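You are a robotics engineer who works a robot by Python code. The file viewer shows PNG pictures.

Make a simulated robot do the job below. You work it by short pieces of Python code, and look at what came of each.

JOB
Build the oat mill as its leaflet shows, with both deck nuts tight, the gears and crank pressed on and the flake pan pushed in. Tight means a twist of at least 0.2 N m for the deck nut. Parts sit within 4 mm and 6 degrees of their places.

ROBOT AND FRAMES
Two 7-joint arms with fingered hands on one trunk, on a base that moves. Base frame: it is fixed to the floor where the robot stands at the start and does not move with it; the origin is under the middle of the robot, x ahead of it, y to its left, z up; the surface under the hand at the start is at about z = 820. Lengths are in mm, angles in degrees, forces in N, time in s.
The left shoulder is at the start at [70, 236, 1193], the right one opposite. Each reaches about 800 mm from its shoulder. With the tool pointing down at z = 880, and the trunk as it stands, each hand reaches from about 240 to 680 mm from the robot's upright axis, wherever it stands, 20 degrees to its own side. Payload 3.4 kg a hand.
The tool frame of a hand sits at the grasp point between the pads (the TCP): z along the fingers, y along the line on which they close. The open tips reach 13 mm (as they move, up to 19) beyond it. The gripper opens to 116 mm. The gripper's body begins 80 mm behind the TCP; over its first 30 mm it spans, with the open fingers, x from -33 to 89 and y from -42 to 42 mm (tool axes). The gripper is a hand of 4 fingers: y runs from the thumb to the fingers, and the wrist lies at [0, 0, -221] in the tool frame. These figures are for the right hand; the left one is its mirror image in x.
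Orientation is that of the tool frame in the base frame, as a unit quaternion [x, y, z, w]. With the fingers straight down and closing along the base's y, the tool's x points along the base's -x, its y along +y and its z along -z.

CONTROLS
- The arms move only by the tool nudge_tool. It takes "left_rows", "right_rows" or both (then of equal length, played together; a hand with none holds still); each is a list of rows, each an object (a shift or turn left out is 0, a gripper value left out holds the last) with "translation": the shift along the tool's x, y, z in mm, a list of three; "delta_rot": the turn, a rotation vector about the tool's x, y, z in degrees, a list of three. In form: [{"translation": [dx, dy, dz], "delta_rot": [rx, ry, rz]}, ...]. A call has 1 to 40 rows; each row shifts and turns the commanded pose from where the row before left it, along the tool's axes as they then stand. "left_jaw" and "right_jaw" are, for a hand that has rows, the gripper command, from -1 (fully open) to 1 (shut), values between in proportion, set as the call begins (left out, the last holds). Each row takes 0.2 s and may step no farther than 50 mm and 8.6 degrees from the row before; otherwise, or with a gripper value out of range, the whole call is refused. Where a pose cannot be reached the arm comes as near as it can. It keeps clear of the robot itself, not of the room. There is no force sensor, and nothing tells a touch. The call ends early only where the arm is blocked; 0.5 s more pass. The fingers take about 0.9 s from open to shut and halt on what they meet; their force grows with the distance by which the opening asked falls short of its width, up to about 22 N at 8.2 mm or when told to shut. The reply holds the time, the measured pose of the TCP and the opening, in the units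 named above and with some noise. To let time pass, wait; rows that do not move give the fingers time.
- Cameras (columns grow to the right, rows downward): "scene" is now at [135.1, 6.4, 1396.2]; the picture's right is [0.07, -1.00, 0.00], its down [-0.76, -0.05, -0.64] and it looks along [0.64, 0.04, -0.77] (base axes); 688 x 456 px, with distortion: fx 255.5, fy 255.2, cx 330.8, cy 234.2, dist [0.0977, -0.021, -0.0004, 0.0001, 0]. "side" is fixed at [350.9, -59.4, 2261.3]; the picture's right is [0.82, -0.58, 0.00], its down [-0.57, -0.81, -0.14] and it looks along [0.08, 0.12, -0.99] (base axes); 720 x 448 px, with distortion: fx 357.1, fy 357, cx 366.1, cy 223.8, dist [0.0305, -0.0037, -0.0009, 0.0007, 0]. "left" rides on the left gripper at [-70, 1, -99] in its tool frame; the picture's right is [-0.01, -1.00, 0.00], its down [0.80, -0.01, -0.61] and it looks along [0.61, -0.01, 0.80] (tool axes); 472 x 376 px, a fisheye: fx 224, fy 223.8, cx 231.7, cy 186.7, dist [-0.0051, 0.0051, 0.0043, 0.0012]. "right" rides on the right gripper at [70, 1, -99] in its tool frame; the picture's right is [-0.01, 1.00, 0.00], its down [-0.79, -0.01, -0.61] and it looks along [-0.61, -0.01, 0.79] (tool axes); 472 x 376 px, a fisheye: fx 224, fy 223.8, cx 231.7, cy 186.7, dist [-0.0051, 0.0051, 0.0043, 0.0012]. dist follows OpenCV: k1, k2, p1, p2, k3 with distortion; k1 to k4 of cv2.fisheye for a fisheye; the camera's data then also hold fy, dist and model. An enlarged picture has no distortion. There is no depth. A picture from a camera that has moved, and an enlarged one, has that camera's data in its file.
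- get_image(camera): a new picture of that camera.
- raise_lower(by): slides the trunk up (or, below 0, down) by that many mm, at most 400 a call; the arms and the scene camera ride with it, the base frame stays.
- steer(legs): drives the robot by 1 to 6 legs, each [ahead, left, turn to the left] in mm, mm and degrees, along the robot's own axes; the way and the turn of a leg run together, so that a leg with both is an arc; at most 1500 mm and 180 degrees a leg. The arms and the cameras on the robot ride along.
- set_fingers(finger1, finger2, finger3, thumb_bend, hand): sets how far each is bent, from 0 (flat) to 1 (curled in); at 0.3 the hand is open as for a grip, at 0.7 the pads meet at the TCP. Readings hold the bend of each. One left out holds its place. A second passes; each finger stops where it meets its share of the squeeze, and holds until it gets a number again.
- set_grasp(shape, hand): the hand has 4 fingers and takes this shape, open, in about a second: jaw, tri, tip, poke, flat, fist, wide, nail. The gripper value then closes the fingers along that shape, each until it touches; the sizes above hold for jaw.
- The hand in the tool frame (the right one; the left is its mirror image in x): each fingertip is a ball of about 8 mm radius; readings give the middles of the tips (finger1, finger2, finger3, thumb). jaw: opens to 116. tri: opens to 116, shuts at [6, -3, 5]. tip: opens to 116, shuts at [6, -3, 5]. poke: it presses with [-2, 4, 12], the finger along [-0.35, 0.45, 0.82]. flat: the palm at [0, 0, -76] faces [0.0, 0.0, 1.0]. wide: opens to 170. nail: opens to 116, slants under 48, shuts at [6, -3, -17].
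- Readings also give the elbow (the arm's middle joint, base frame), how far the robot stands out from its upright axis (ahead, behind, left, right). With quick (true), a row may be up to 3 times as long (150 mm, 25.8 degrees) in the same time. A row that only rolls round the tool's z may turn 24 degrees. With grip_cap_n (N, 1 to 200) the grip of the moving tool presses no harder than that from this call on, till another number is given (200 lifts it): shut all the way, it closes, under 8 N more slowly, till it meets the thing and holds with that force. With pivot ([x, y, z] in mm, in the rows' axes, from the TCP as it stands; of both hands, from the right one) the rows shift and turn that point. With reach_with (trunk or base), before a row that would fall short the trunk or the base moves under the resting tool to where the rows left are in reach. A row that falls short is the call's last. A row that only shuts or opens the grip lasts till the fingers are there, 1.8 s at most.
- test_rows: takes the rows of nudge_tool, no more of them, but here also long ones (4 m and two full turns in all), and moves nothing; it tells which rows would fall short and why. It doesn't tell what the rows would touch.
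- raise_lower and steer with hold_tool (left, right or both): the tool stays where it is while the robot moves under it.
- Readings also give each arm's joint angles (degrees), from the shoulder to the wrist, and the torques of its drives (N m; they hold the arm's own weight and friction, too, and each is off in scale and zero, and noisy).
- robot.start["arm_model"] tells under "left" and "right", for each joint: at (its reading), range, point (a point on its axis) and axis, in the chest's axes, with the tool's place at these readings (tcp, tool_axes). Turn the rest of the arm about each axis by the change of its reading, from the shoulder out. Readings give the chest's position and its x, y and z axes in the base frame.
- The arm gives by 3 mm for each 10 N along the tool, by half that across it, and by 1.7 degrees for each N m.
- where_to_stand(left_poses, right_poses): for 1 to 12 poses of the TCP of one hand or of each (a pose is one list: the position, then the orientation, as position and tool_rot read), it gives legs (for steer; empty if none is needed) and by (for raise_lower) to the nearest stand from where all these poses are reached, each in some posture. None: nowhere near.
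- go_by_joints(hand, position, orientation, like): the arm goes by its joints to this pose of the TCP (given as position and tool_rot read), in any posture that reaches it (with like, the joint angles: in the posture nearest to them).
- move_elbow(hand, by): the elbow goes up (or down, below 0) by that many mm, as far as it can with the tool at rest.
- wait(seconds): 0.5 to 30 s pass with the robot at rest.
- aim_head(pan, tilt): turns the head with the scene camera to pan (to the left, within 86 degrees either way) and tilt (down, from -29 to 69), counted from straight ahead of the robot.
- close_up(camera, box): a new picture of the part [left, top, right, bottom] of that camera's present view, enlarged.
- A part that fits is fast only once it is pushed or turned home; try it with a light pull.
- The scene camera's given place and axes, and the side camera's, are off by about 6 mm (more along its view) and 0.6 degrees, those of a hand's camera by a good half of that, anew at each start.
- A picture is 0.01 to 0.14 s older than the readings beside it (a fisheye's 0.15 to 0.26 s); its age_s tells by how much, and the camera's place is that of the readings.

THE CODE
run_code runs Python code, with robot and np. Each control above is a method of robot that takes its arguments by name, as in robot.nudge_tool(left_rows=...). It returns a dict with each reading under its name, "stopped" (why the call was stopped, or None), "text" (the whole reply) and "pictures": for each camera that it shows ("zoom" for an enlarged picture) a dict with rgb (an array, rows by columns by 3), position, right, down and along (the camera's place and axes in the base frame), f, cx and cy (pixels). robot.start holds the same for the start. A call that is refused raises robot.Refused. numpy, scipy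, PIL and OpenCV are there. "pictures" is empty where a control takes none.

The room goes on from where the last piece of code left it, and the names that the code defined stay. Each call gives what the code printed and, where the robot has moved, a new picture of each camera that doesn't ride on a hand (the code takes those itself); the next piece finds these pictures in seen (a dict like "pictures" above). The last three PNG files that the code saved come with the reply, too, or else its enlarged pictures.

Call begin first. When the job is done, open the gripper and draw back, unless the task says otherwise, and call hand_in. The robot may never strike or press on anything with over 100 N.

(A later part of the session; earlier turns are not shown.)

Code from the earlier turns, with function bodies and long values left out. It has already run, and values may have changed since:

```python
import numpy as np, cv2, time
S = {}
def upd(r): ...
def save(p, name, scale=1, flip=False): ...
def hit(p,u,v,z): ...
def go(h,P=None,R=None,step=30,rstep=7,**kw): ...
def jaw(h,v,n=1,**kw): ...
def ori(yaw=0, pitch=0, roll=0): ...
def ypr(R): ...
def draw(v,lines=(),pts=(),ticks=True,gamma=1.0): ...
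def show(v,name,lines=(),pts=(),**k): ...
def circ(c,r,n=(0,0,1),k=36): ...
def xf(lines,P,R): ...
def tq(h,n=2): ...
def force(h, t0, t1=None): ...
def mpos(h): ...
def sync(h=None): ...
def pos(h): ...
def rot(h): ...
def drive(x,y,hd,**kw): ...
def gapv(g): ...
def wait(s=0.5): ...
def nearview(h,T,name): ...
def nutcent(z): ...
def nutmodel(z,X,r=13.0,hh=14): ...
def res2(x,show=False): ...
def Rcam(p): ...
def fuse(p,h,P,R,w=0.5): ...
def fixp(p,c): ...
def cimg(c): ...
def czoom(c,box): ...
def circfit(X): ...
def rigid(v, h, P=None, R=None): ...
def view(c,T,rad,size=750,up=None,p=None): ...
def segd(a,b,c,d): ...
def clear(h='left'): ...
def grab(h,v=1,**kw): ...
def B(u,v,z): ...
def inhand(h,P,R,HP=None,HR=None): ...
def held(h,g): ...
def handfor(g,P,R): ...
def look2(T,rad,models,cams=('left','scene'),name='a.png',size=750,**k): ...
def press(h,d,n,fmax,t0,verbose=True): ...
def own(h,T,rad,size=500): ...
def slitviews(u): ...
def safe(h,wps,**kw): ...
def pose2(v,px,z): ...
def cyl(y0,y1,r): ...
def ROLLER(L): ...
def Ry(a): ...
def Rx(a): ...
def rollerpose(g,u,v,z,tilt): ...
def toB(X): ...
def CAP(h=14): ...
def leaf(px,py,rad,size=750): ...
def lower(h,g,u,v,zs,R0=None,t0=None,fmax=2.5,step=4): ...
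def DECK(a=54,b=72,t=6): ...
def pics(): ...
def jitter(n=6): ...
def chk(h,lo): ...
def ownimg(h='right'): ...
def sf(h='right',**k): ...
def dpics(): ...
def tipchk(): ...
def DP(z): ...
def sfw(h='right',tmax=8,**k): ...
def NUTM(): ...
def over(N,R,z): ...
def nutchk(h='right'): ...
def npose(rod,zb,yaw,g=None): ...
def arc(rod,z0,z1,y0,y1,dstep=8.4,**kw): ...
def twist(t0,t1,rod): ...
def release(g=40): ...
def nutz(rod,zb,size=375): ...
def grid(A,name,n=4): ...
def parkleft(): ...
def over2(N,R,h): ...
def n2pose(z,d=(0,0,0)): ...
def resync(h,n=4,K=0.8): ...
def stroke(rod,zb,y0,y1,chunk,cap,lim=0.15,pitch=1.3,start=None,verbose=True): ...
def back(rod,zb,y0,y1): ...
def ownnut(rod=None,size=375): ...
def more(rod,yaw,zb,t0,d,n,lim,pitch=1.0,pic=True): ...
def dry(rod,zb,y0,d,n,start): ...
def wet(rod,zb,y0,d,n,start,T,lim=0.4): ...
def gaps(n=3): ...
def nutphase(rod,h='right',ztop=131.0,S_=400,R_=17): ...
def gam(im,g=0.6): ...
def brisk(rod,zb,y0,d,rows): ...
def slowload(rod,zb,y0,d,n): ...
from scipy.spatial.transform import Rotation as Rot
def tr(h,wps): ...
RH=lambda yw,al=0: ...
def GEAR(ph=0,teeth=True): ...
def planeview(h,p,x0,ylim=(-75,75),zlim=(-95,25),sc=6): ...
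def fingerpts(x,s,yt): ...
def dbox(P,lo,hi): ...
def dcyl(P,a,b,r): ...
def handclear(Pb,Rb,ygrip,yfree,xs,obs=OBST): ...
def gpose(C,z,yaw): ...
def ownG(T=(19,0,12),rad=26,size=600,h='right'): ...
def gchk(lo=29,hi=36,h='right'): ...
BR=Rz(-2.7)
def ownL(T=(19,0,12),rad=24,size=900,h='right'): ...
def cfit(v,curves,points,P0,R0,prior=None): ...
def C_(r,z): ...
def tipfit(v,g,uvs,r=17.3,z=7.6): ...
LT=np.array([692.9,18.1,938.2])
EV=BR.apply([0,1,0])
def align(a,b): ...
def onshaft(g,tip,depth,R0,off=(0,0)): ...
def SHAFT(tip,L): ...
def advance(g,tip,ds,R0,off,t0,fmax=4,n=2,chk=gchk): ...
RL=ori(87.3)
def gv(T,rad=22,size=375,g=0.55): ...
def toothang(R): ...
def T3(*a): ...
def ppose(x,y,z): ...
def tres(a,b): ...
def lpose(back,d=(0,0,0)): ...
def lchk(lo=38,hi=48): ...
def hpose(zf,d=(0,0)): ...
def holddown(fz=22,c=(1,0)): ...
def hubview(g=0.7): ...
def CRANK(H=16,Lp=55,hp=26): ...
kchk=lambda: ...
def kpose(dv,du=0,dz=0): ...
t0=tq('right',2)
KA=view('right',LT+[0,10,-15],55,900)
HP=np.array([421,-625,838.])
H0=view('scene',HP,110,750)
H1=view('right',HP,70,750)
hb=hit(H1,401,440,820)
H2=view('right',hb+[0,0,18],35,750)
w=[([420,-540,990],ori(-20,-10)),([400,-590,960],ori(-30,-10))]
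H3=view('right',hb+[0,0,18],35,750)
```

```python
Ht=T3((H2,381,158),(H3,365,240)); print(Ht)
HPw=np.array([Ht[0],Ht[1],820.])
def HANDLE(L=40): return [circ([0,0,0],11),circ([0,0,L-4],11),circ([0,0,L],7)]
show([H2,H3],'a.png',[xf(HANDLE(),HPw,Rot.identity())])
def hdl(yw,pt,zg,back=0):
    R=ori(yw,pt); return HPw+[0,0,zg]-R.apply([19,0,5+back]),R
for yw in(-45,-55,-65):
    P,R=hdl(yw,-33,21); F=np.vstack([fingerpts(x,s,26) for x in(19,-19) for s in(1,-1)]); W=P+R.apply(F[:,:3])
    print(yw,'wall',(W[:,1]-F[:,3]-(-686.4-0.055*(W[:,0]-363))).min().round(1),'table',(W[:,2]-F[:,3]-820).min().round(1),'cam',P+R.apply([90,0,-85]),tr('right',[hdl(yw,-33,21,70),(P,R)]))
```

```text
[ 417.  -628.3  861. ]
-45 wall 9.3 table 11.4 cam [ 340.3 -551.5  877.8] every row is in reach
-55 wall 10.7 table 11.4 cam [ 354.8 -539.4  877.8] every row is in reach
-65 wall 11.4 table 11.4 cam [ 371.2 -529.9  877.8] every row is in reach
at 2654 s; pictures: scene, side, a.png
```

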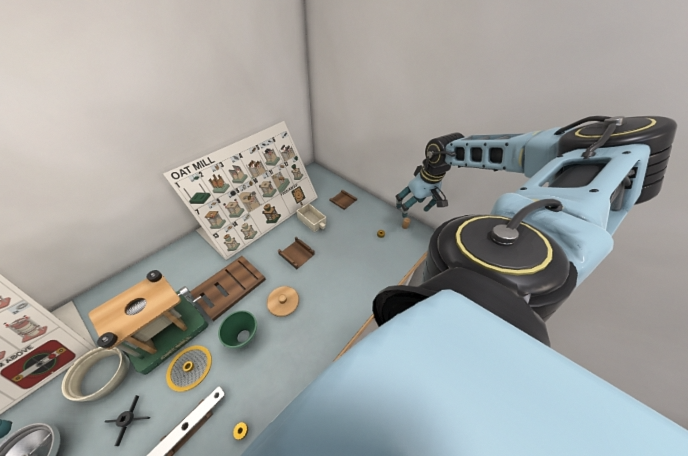

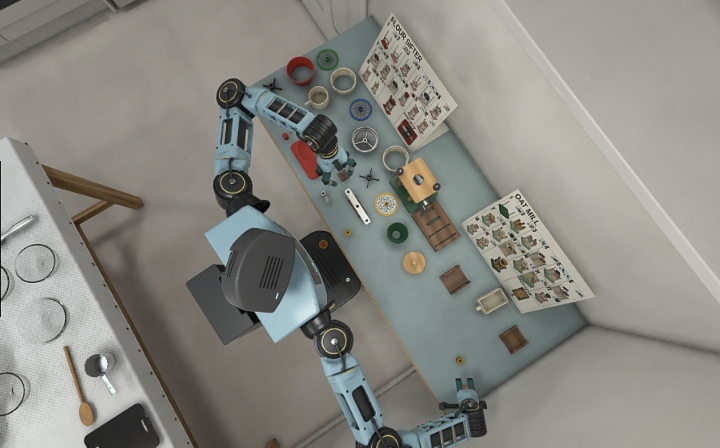

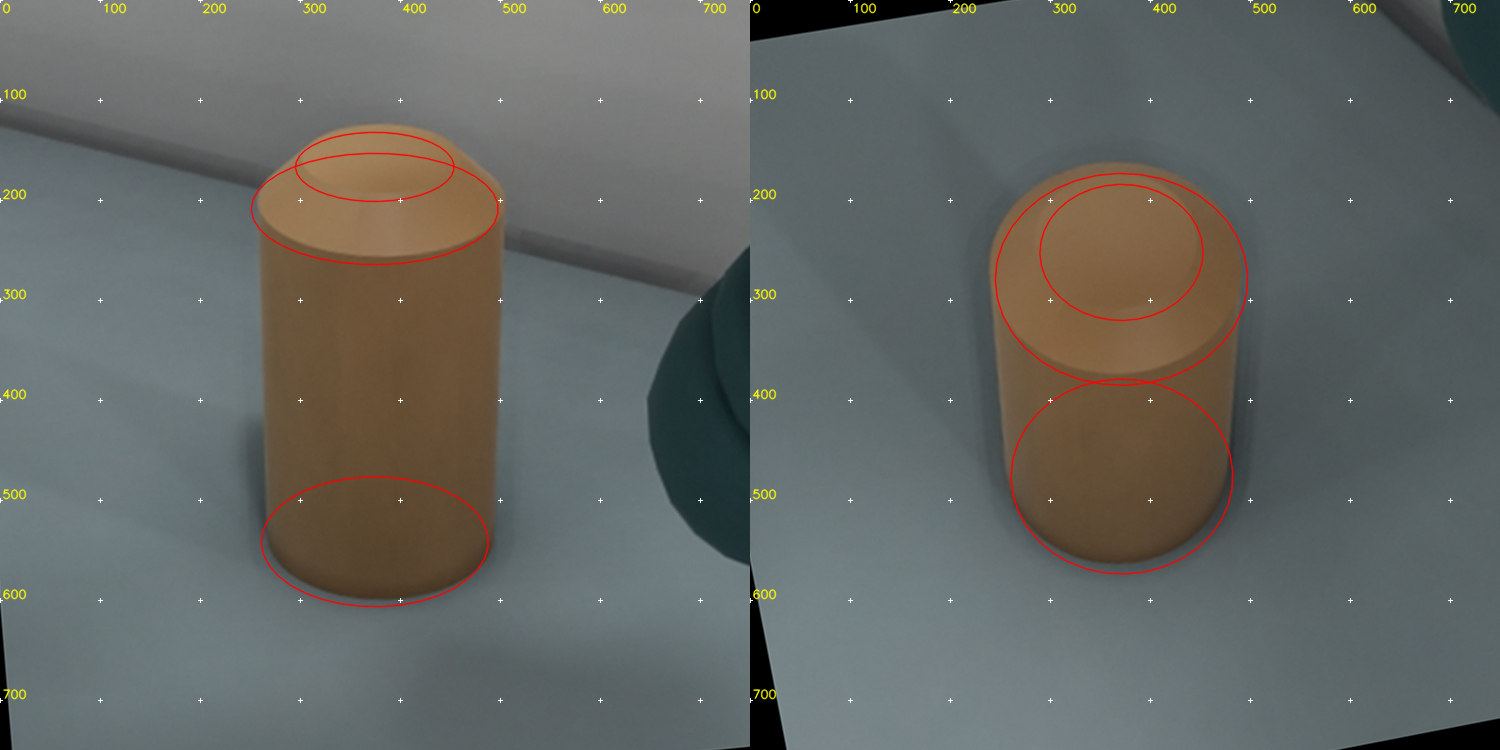

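```python
jaw('right',gapv(36),n=2,quiet=True)
safe('right',[hdl(-52,-33,21,75)],step=15,quiet=True); resync('right'); print(S['right_joint angles'],S['stands out'])
go('right',*hdl(-52,-33,21,30),step=8,quiet=True,touch=True); t0=tq('right',2); a=ownG((19,0,25),36,600)
go('right',*hdl(-52,-33,21,0),step=5,quiet=True,touch=True); print(force('right',t0,tq('right',2)),mpos('right')-pos('right'),S['right_joint angles']); b=ownG((19,0,5),36,600)
show([a,b],'a.png',[xf(HANDLE(),HPw,Rot.identity())+[circ(HPw+[0,0,21],11)]])
```

```text
[81.0, 109.2, -124.2, 92.4, -133.3, 25.2, 161.1] [406.0, 263.0, 533.0, 739.0]
(array([ 0.5, -1. , -2.1]), -0.03) [-3.2  5.5  9.8] [85.2, 91.5, -142.8, 73.4, -130.6, 12.4, 172.9]
at 2664 s; pictures: scene, side, a.png
```

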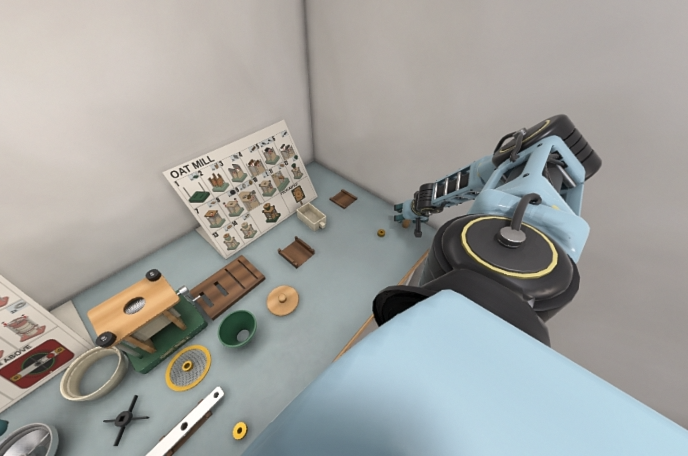

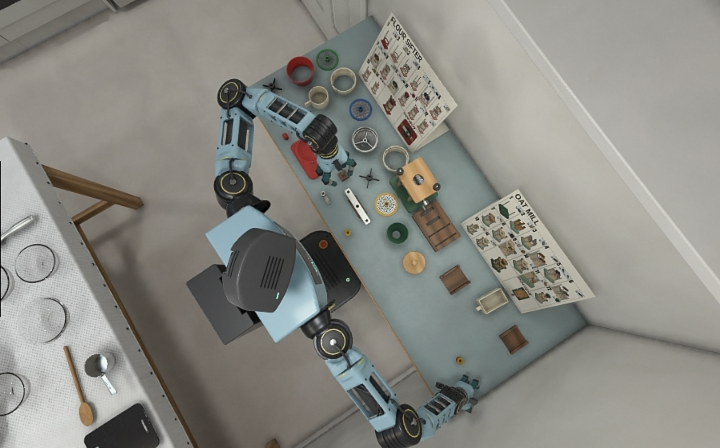

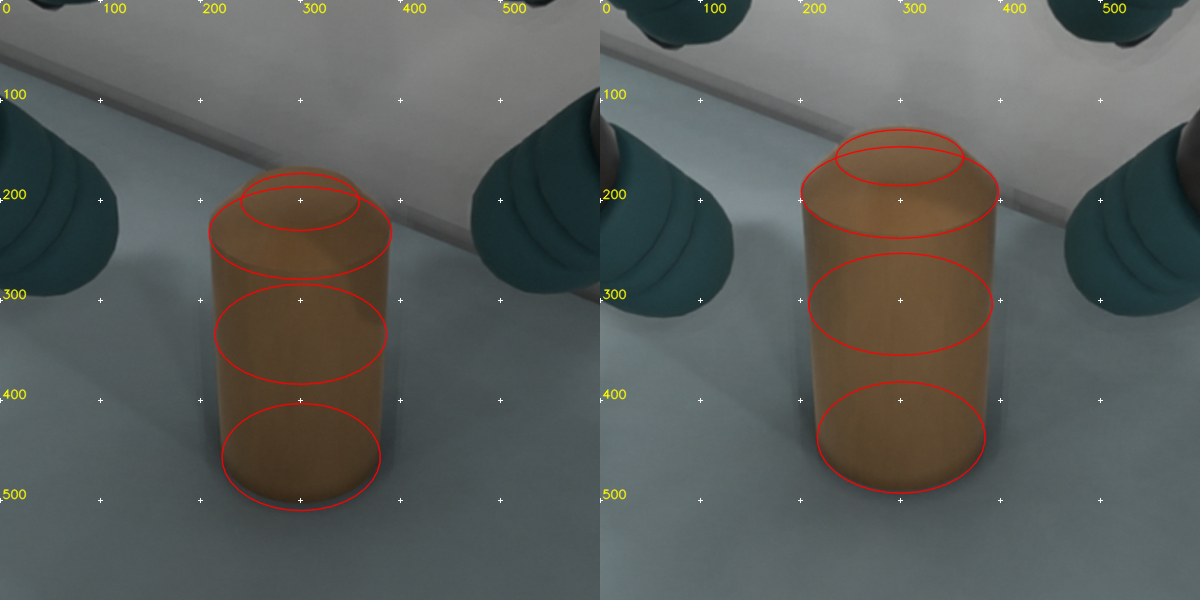

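```python
print(S['stopped']); print(S['text'][:600]); wait(1.0); print(mpos('right')-pos('right'),S['right_joint angles'])
```

```text
None
Traceback (most recent call last):
  File "code291", line 1, in <module>
    print(S['stopped']); print(S['text'][:600]); wait(1.0); print(mpos('right')-pos('right'),S['right_joint angles'])
                               ~^^^^^^^^
KeyError: 'text'
at 2664 s; pictures: none, as the robot has not moved
```

```python
wait(0.5); print(mpos('right')-pos('right'),S['right_joint angles'])
sync('right'); print(pos('right'),ypr(rot('right')))
go('right',pos('right')-rot('right').apply([0,0,50]),None,step=8,quiet=True,touch=True); resync('right'); print(mpos('right')-pos('right'),S['right_joint angles'])
r=robot.raise_lower(by=-70,hold_tool='right'); upd(r); sync(); print(pos('right'),pos('left'),S['right_joint angles'],S['right_elbow'],clear('left'),S['stands out'])
for yw in(-52,-42,-35):
    P,R=hdl(yw,-33,21); F=np.vstack([fingerpts(x,s,26) for x in(19,-19) for s in(1,-1)]); W=P+R.apply(F[:,:3])
    print(yw,'wall',(W[:,1]-F[:,3]-(-686.4-0.055*(W[:,0]-363))).min().round(1),tr('right',[hdl(yw,-33,21,55),hdl(yw,-33,21,25),(P,R)]))
```

```text
[-3.2  5.5  9.8] [85.2, 91.5, -142.8, 73.4, -130.6, 12.4, 172.9]
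[ 422.  -633.2  865.3] [-52.1 -32.5   0.2]
[ 0.1 -0.2 -0.3] [87.4, 106.3, -131.1, 87.7, -130.5, 24.2, 158.8]
[ 405.2 -613.4  906.6] [ 462.4  239.1 1110.8] [79.5, 115.5, -111.6, 97.1, -119.9, 34.2, 144.6] [99.7, -406.7, 1253.3] [122, 131, 90] [406.0, 263.0, 534.0, 745.0]
-52 wall 10.6 every row is in reach
-42 wall 8.1 every row is in reach
-35 wall 5.7 every row is in reach
at 2670 s; pictures: scene, side
```

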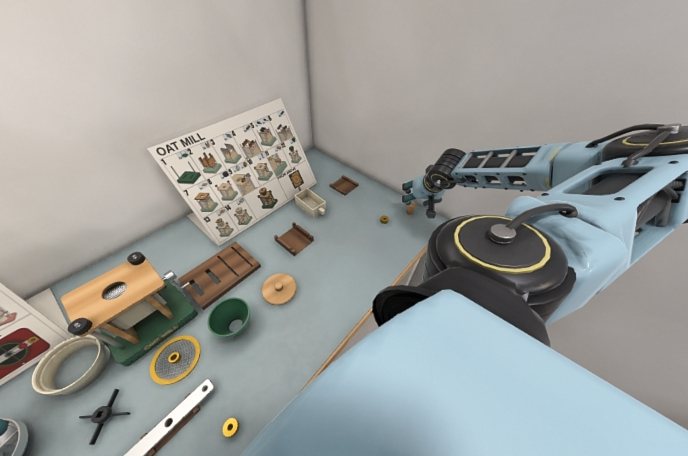

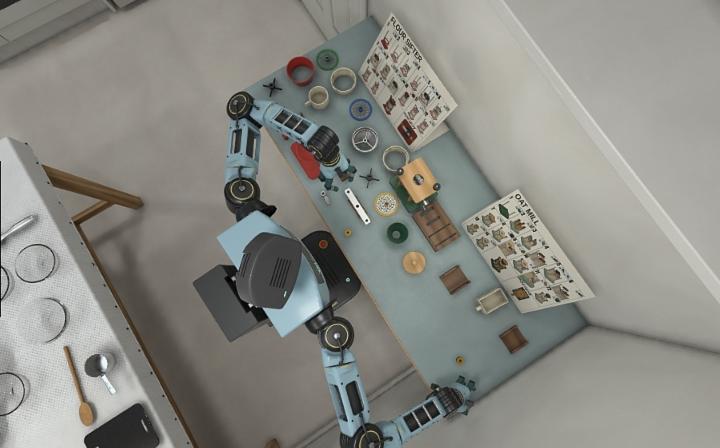

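```python
go('right',*hdl(-47,-33,21,45),step=8,rstep=3,quiet=True,touch=True); resync('right')
go('right',*hdl(-47,-33,21,15),step=6,quiet=True,touch=True); t0=tq('right',2); print(mpos('right')-pos('right'),S['right_joint angles'])
go('right',*hdl(-47,-33,21,0),step=4,quiet=True,touch=True); print(force('right',t0,tq('right',2)),mpos('right')-pos('right'),S['right_joint angles']); b=ownG((19,0,5),36,600)
show(b,'a.png',[xf(HANDLE(),HPw,Rot.identity())+[circ(HPw+[0,0,21],11)]])
```

```text
[-1.2  1.6 -0.1] [78.1, 106.9, -118.3, 85.5, -112.7, 22.8, 137.4]
(array([ 1.2, -1.5, -2.7]), 0.0) [ 0.2  0.4 -0.9] [77.5, 103.2, -120.8, 81.3, -110.4, 19.8, 137.4]
at 2678 s; pictures: scene, side, a.png
```

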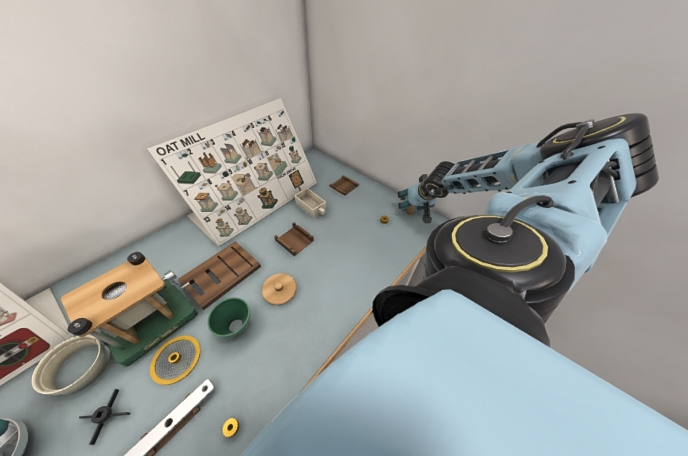

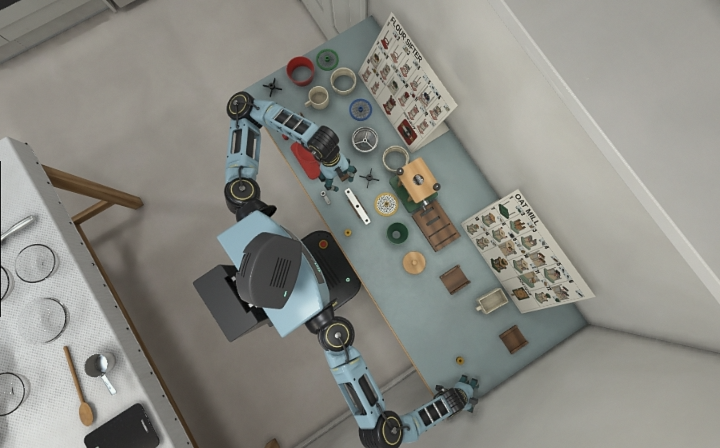

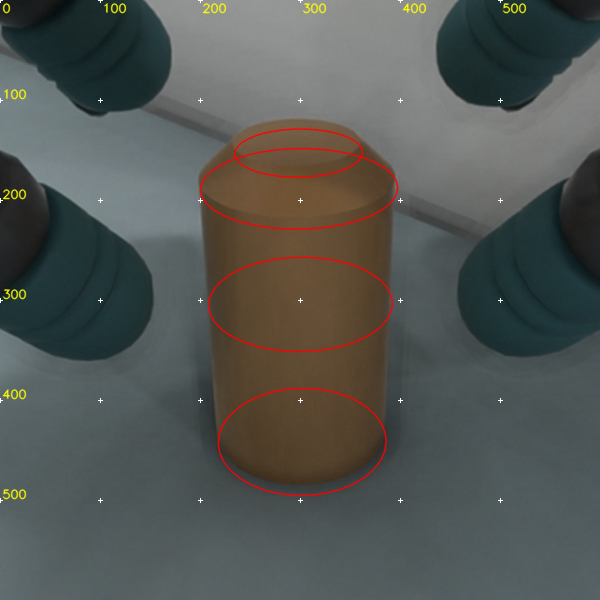

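```python
HPw=HPw+np.array([np.cos(np.radians(-47)),np.sin(np.radians(-47)),0])*0.7+rot('right').apply([0,0.9,0]); HPw[2]=820
go('right',*hdl(-47,-33,21,0),step=4,quiet=True,touch=True)
grab('right',grip_cap_n=8); a=ownG((19,0,5),36,500)
gH=inhand('right',HPw,Rot.identity())
hchk=lambda:gchk(30,40)
go('right',pos('right')+[-3,4,8],None,step=3,quiet=True,touch=True); print(hchk()); b=ownG((19,0,5),36,500)
go('right',pos('right')+[-5,70,22],None,step=10,quiet=True,touch=True); print(hchk(),S['right_joint angles']); c=ownG((19,0,5),36,500)
show([a,b,c],'a.png',[])
```

```text
gap 10.7 [[18.8, 17.1, 4.5], [-18.5, 4.4, 3.4], [-19.1, -6.3, 4.1], [18.3, -15.9, 3.4]] meas-p [-2.2 -0.8 -0.2]
33.0
33.0 [80.6, 115.5, -116.1, 104.9, -131.4, 33.6, 153.6]
at 2684 s; pictures: scene, side, a.png
```

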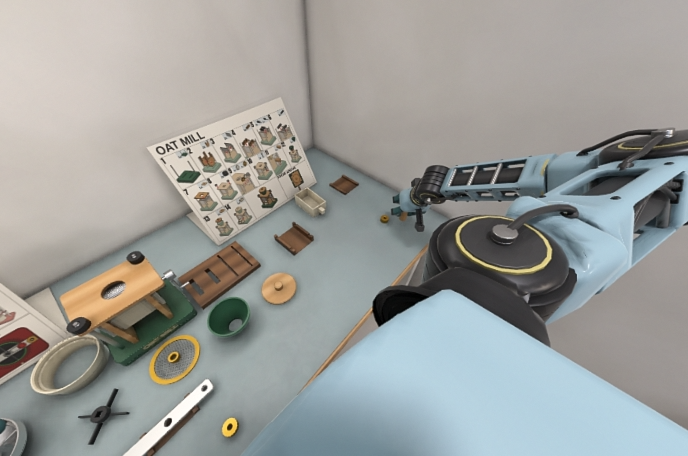

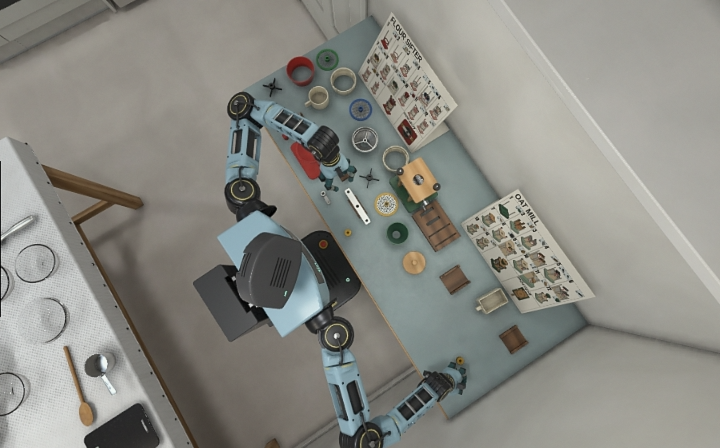

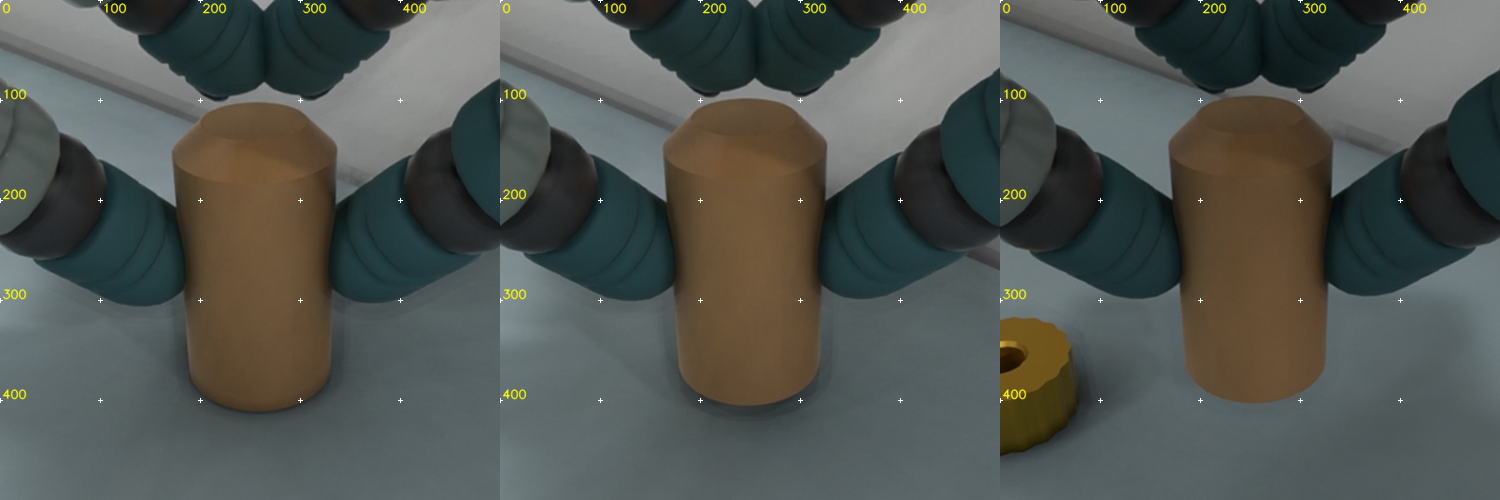

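```python
safe('right',[([430,-470,885],ori(-25,-28)),([470,-350,875],ori(0,-25))],step=14,rstep=4,quiet=True); print(hchk(),S['right_joint angles'])
r=robot.raise_lower(by=70,hold_tool='right'); upd(r); sync(); print(pos('right'),pos('left'),hchk())
go('right',[470,-350,892],ori(0,-25),step=10,quiet=True)
drive(318,140,0); upd(robot.aim_head(pan=4,tilt=52)); print(hchk(),clear('left'))
PT=B(-16.4,-105,32.5)
for yw in (-90,-75,-60):
    R0=RH(yw)*Ry(-33); R1=RH(yw)*Ry(33)
    R0=min((R0,R1),key=lambda R:np.linalg.norm((R*gH[1]).apply([0,0,1])+EV))
    P,R=onshaft(gH,PT,-30,R0); print(yw,BR.inv().apply(R.apply([0,0,1])).round(2).tolist(),tr('right',[([670,-180,900],Rx(35)*ori(-5,-25)),(P+[0,-20,15],R),onshaft(gH,PT,22,R0)]))
```

```text
33.0 [69.0, 107.1, -107.9, 124.4, -124.8, 33.2, 124.0]
[ 469.3 -349.7  873.9] [ 462.2  238.9 1179.1] 33.0
robot [318.9 141.9  -0.1] None out [405.0, 263.0, 534.0, 572.0]
right p=[ 664.5 -298.1  893. ] meas-p=[0. 0. 0.] ypr=[  0.3 -25.2  -0.2] dR=[0. 0. 0.] gap=10.7 j=[69, 99, -117, 117, -138, 27, 136] elbow=[367, -371, 1308]
left p=[ 657.5  290.6 1180.9] meas-p=[0. 0. 0.] ypr=[89.  15.  -0.2] dR=[0. 0. 0.] gap=40.2 j=[72, 61, -53, 133, -77, 97, 71] elbow=[536, 603, 1280]
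33.0 [157, 181, 180]
-90 [0.0, 0.84, -0.54] every row is in reach
-75 [0.14, 0.84, -0.53] every row is in reach
-60 [0.27, 0.84, -0.47] every row is in reach
at 2695 s; pictures: scene, side
```

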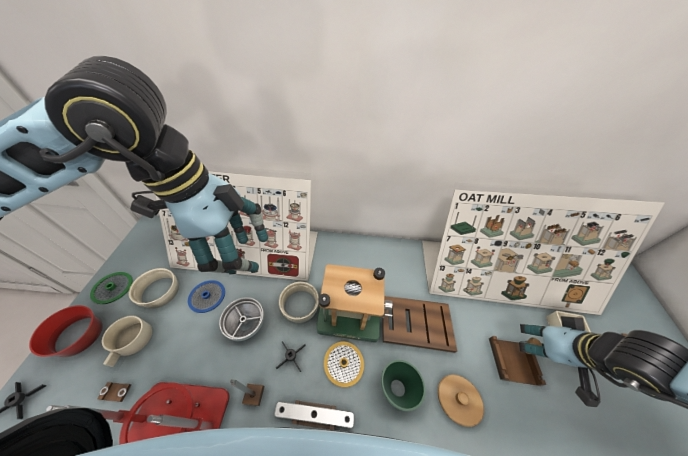

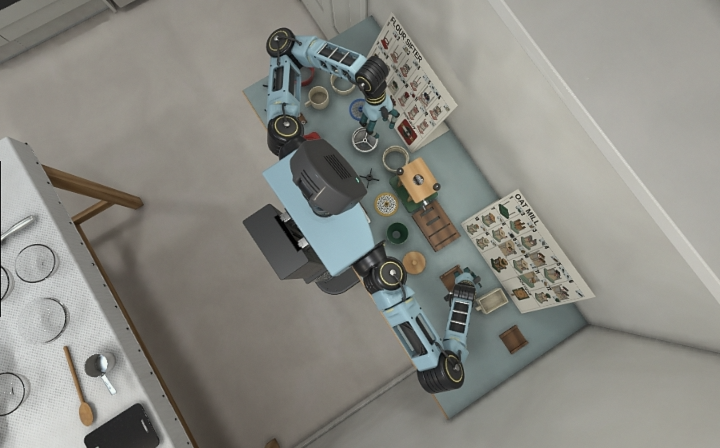

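```python
RH0=min((RH(-82)*Ry(-33),RH(-82)*Ry(33)),key=lambda R:np.linalg.norm((R*gH[1]).apply([0,0,1])+EV))
P,R=onshaft(gH,PT,-40,RH0)
safe('right',[([670,-190,905],Rx(35)*ori(-5,-25)),(P+[0,-25,22],R)],step=14,rstep=4,quiet=True); print(hchk(),S['right_joint angles'])
resync('right'); PA=view('right',PT+[0,5,15],45,900)
go('right',*onshaft(gH,PT,-30,RH0),step=6,quiet=True,touch=True); resync('right')
PBv=view('right',PT+[0,5,15],45,900); v=ownL((19,0,5),32,900); vr=rigid(v,'right'); PS=view('scene',PT+[0,-20,0],55,900)
show([PA,PBv],'a.png',[]); show(vr,'b.png',[xf(HANDLE(),*gH)]); show(PS,'c.png',[xf(HANDLE(),*held('right',gH))])
```

```text
33.0 [62.5, 70.6, -115.1, 90.1, -10.8, 42.7, 129.5]
at 2709 s; pictures: scene, side, a.png, b.png, c.png
```

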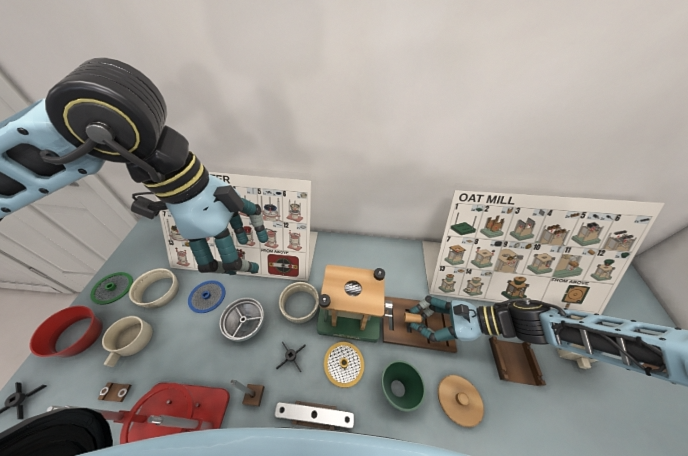

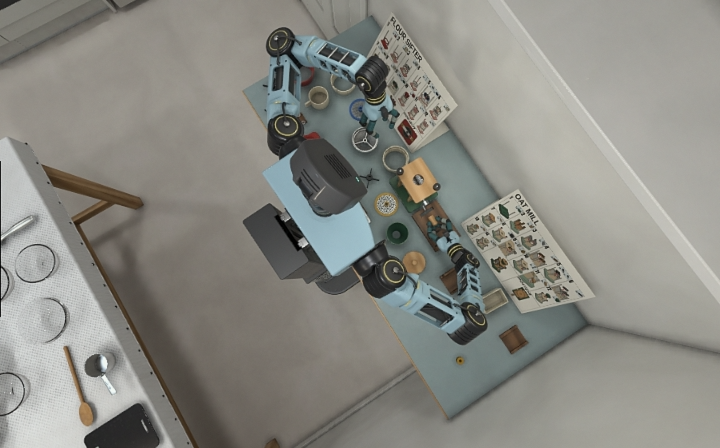

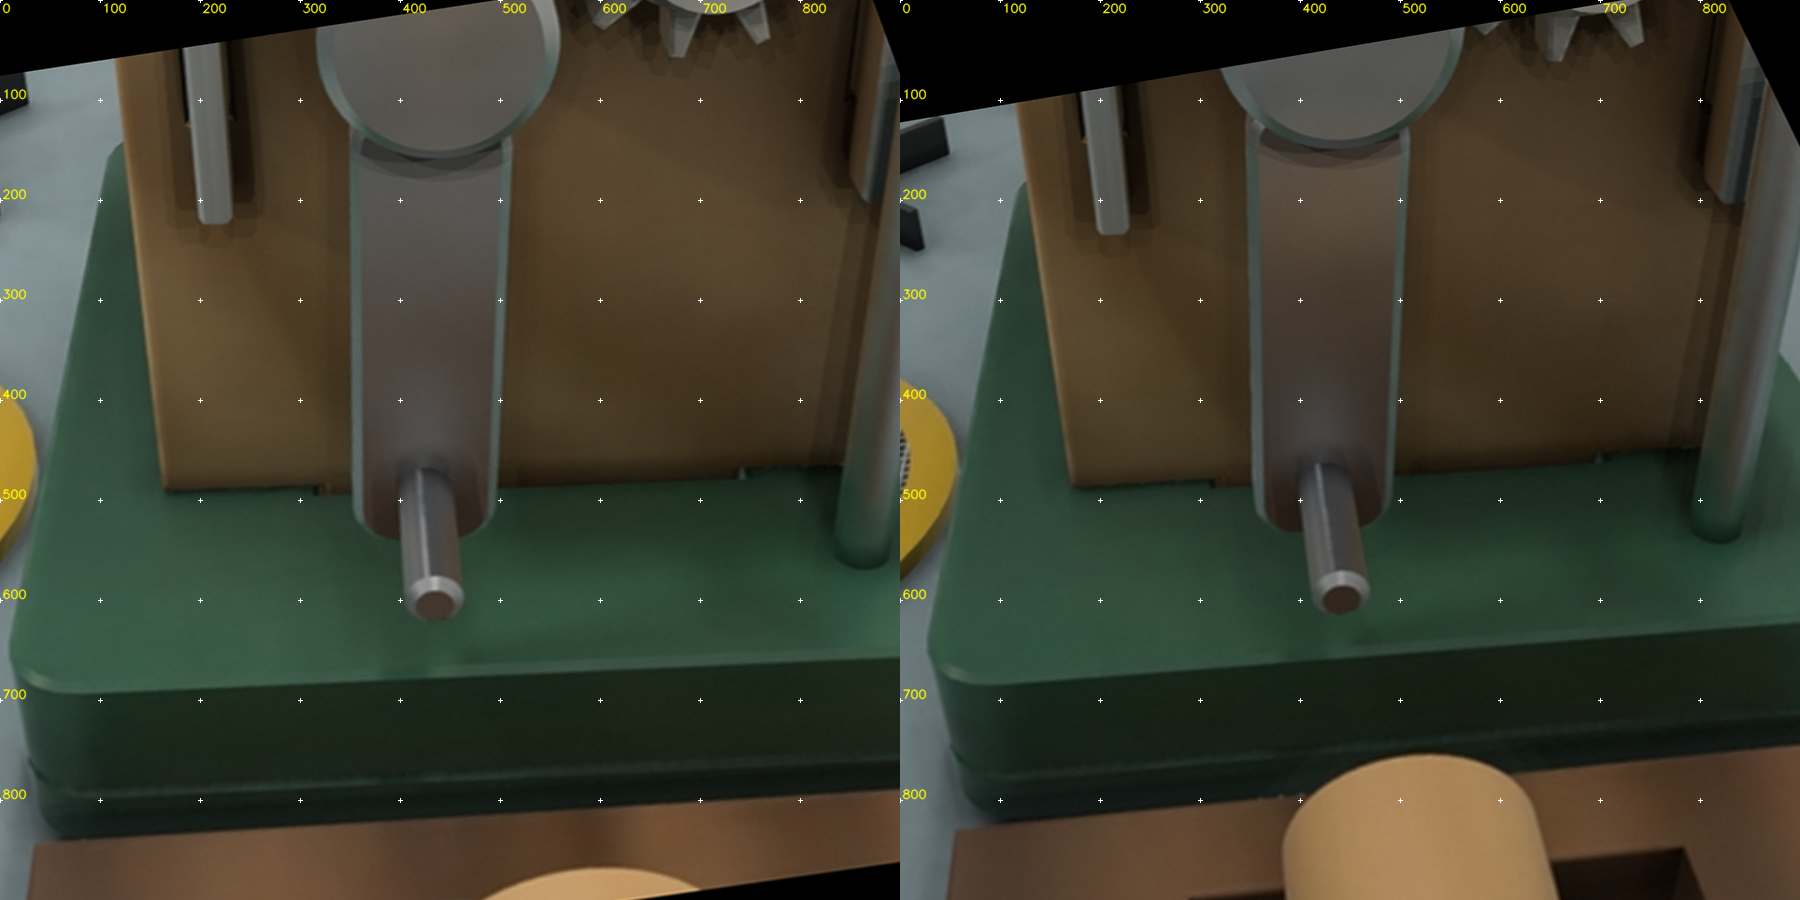

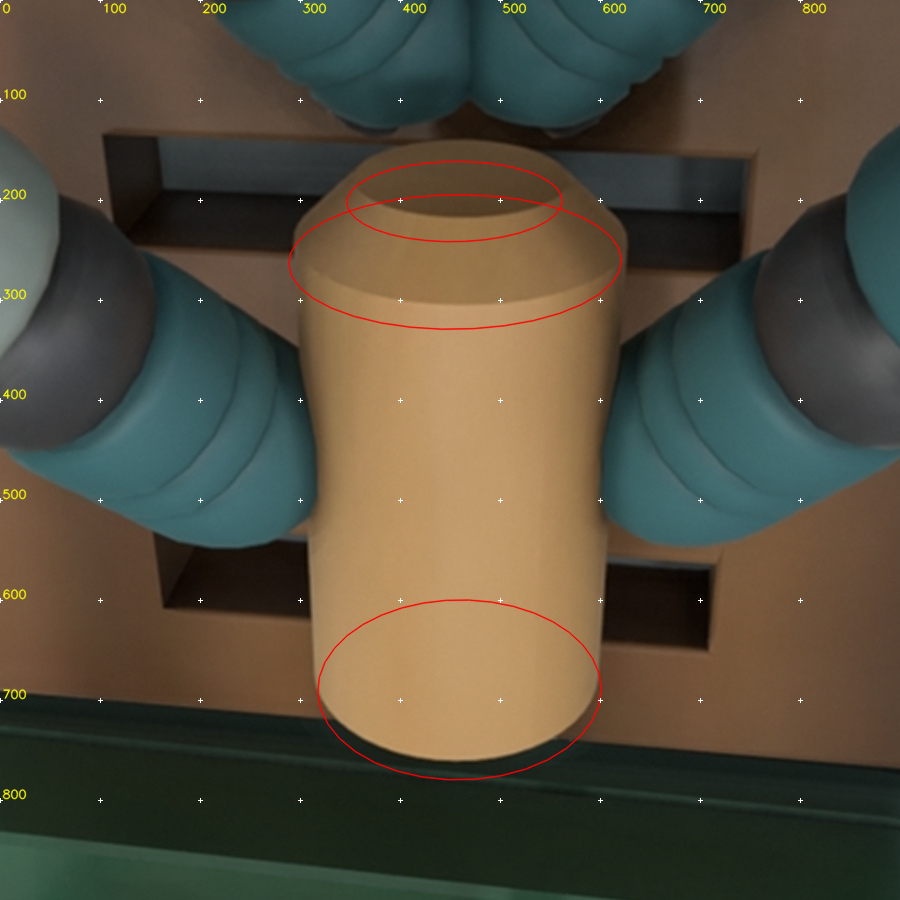

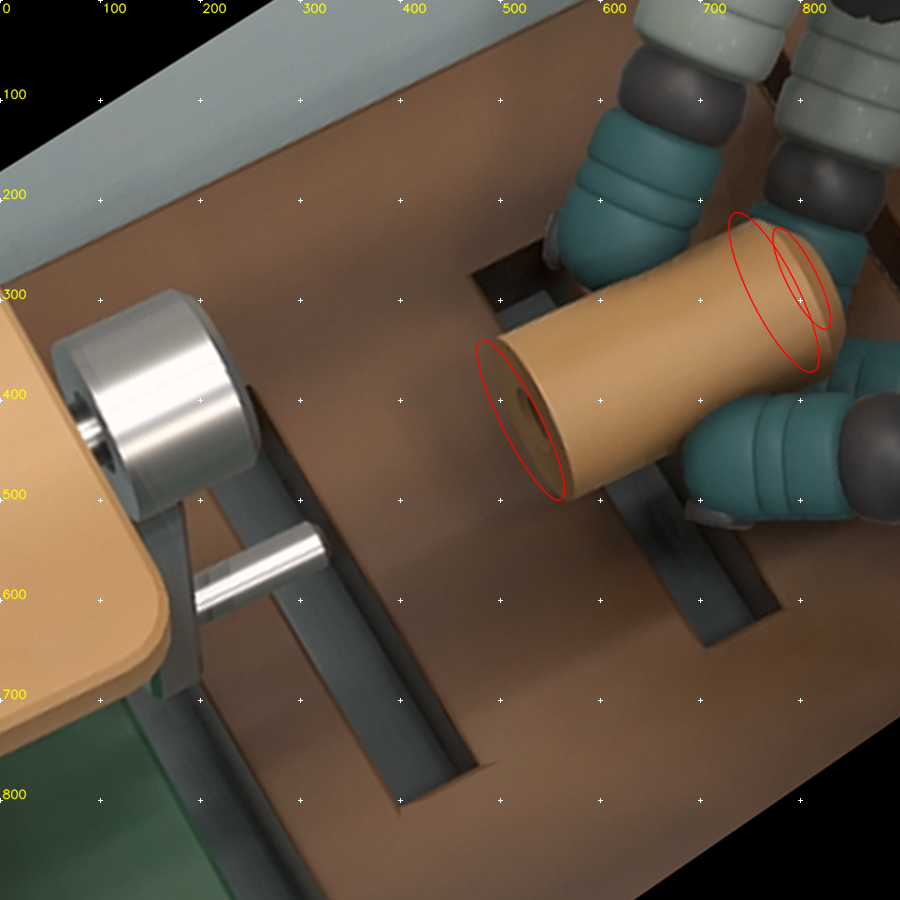

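```python
cur=[(C_(7,40),[(461,138),(461,217),(353,178),(568,178)]),(C_(11,36),[(458,304),(293,240),(627,238)]),(C_(11,0),[(457,761),(314,672),(602,672),(360,738),(556,738)])]
gH2=cfit(vr,cur,[],*gH,prior=np.array([0,0,0,0.3,0.3,0.3])); print(gH[0],gH2[0],gH[1].apply([0,0,1]).round(3).tolist(),gH2[1].apply([0,0,1]).round(3).tolist())
for nm,vv,q in(('PA',PA,(434,605)),('PB',PBv,(441,599)),('KA',KA,(428,839)),('scene',PS,(318,544))): print(nm,toB(hit(vv,*q,882.7)))
X=T3((PA,434,605),(PBv,441,599),(KA,428,839),(PS,318,544)); print('tri',toB(X),toB(T3((PBv,441,599),(PS,318,544))))
print('bore scene',toB(hit(PS,533,416,held('right',gH2)[0][2])),toB(held('right',gH2)[0]))
```

```text
rms 0.69 x [-0.9  0.1 -1.3 -0.8  0.  -0. ]
[30.4 -0.  22.6] [29.5  0.1 21.3] [-0.545, 0.0, -0.839] [-0.545, -0.012, -0.838]
PA [ -18.8 -106.2   32.7]
PB [ -18.3 -105.5   32.7]
KA [ -18.3 -105.2   32.7]
scene [ -18.8 -104.8   32.7]
tri [ -18.4 -104.9   32.1] [ -18.3 -104.9   32.1]
bore scene [ -16.1 -136.3   31.9] [ -15.7 -136.2   31.9]
at 2709 s; pictures: none, as the robot has not moved
```

```python
PT=B(-18.4,-105,32.4); gH=gH2
safe('left',[([700,200,1120],ori(88,10)),(B(1,0,165),RL)],quiet=True)
go('right',*onshaft(gH,PT,-12,RH0),step=5,quiet=True,touch=True); resync('right')
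go('right',*onshaft(gH,PT,-4,RH0),step=4,quiet=True,touch=True); t0=tq('right',3); print(hchk(),BR.inv().apply(mpos('right')-pos('right')))
PIN=xf([circ([0,0,0],2,(0,1,0)),circ([0,1,0],3,(0,1,0)),circ([0,20.5,0],3,(0,1,0))],PT,BR)
show([view('right',PT,28,750),view('scene',PT,28,750)],'a.png',[PIN,xf(HANDLE()+[circ([0,0,0],3.4)],*held('right',gH))])
```

```text
32.5 [ 0.6 -0.2  1.2]
at 2717 s; pictures: scene, side, a.png
```

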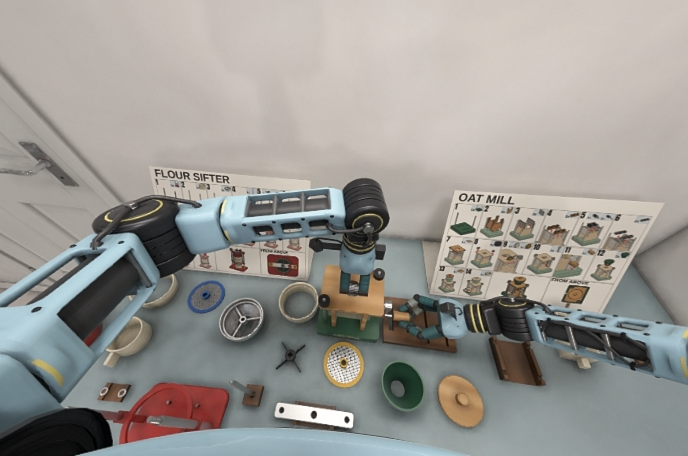

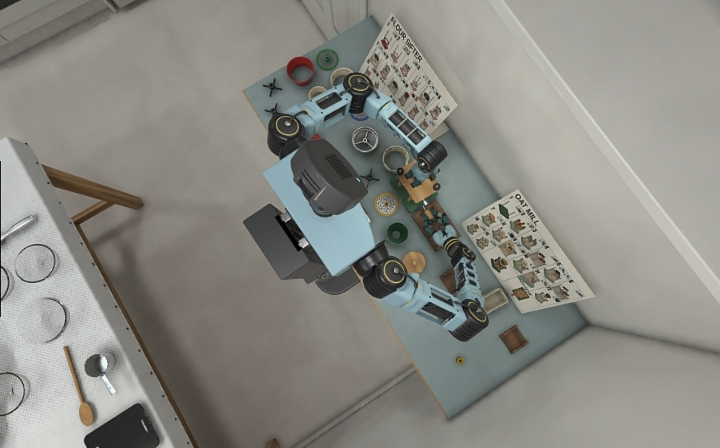

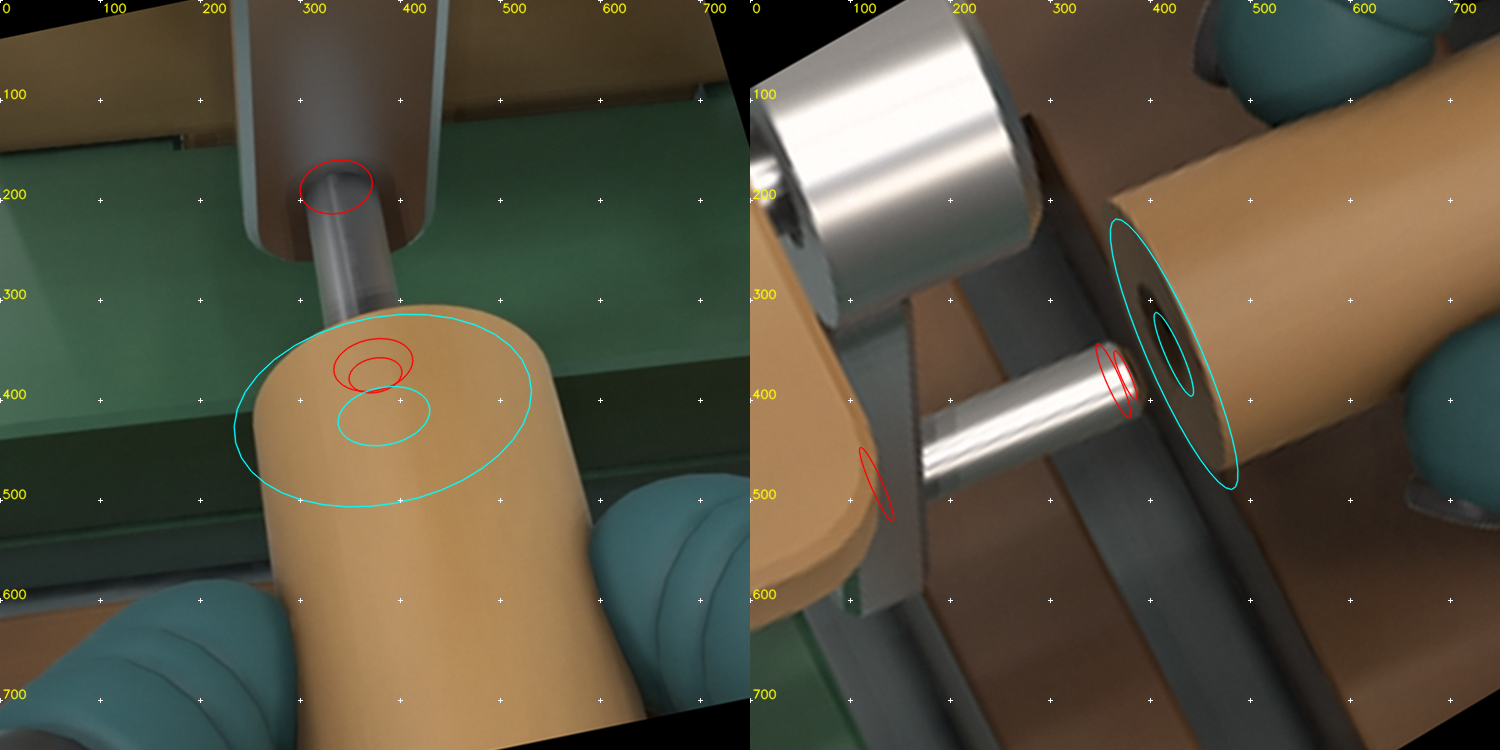

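```python
offH=[-1.5,-0.9]
go('right',*onshaft(gH,PT,-3,RH0,offH),step=3,quiet=True,touch=True); wait(0.5)
A=[draw(view('scene',PT,28,500))]
for ds in ([-1,1,3],[6,10,14]):
    dd_,blk=advance(gH,PT,ds,RH0,offH,t0,fmax=2.5,chk=hchk)
    A.append(draw(view('scene',PT,28,500)))
    if blk: break
save(np.hstack(A),'a.png')
```

```text
-1 [ 0.  -0.2  0.2] [-0.7  0.5  1.4] 32.1
1 [-0.1 -0.1  0. ] [0.1 0.5 1.2] 32.1
3 [-0.2 -0.1  0.2] [0.2 0.6 0.6] 33.2
6 [-0.2  0.3 -0.5] [1.3 1.2 1. ] 33.2
10 [-0.  -0.3  0.2] [-0.5  0.5 -0.1] 33.2
14 [ 0.1 -0.1  0.1] [-0.4  0.5  0.8] 33.2
at 2728 s; pictures: scene, side, a.png
```

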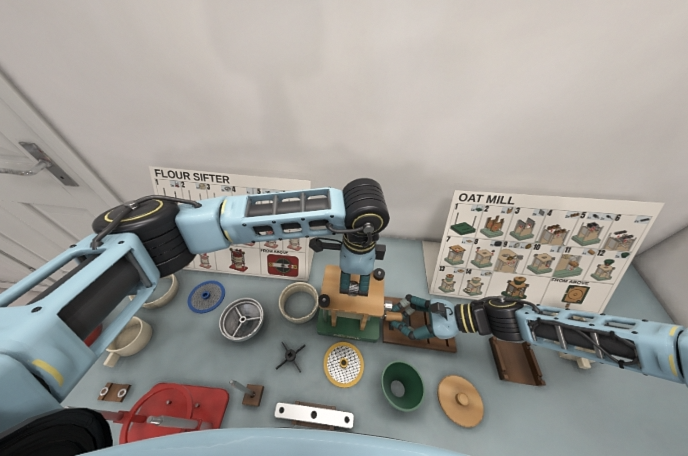

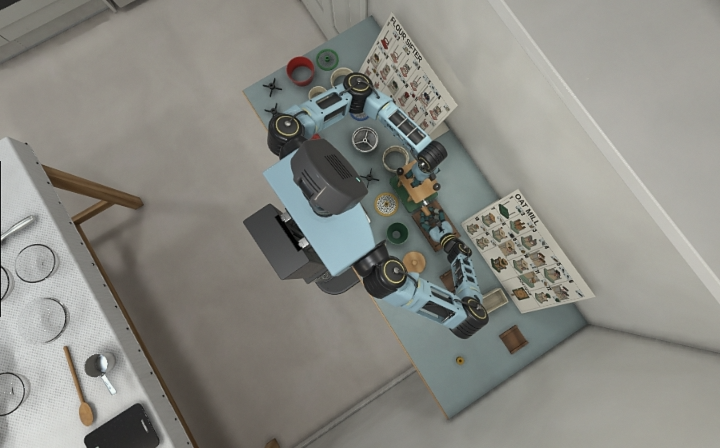

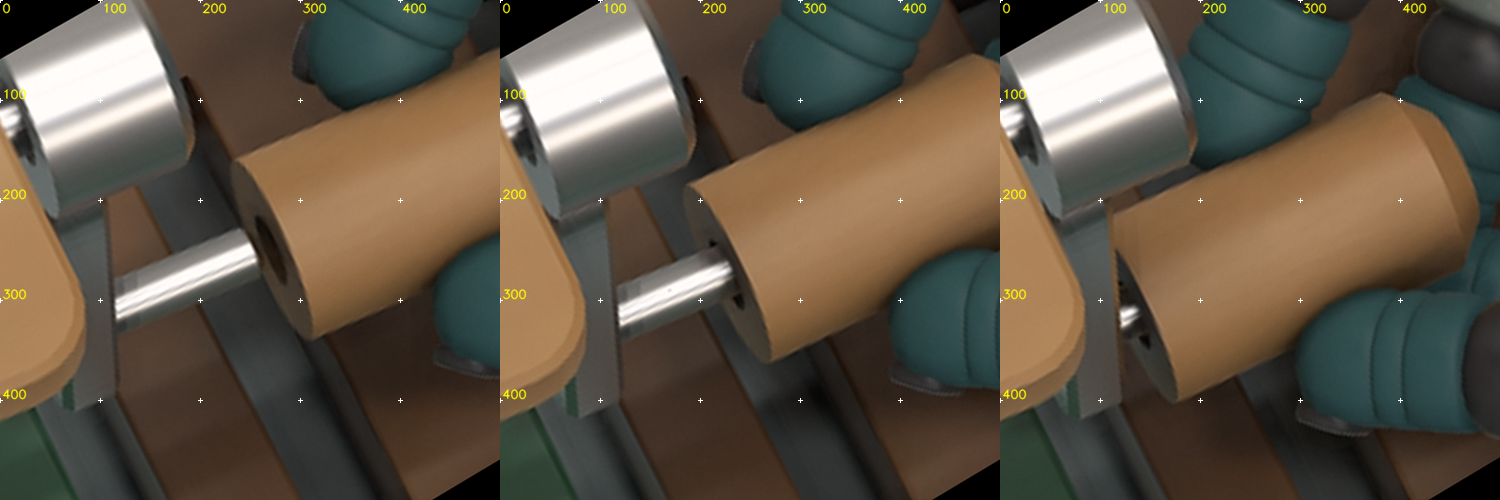

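```python
tL=holddown(12)
A=[]
for d in (17,19,21,23,25,27):
    dd_,blk=advance(gH,PT,[d],RH0,offH,t0,fmax=5,chk=lambda:gchk(20,40))
    A.append(draw(view('right',PT+EV*15,24,375)))
    if blk: break
save(np.hstack(A[-4:]),'a.png'); show(view('scene',PT+EV*10,35,700),'b.png',[])
```

```text
left 126 [  0.5  -1.8 -15.7]
Traceback (most recent call last):
  File "code300", line 4, in <module>
    dd_,blk=advance(gH,PT,[d],RH0,offH,t0,fmax=5,chk=lambda:gchk(20,40))
            ~~~~~~~^^^^^^^^^^^^^^^^^^^^^^^^^^^^^^^^^^^^^^^^^^^^^^^^^^^^^
  File "code223", line 5, in advance
    print(d,Fb,BR.inv().apply(mpos('right')-pos('right')),chk() if chk else '')
                                                          ~~~^^
  File "code300", line 4, in <lambda>
    dd_,blk=advance(gH,PT,[d],RH0,offH,t0,fmax=5,chk=lambda:gchk(20,40))
                                                            ~~~~^^^^^^^
  File "code218", line 7, in gchk
    if not lo<d<hi: raise Stop('part lost? %s'%t)
                    ^^^^^^^^^^^^^^^^^^^^^^^^^^^^^
Stop: part lost? [[ 18.3   9.    4.6]
 [-19.4   6.9   5.7]
 [-18.8  -8.1   6.4]
 [ 19.   -7.1   5.2]]
at 2737 s; pictures: scene, side
```

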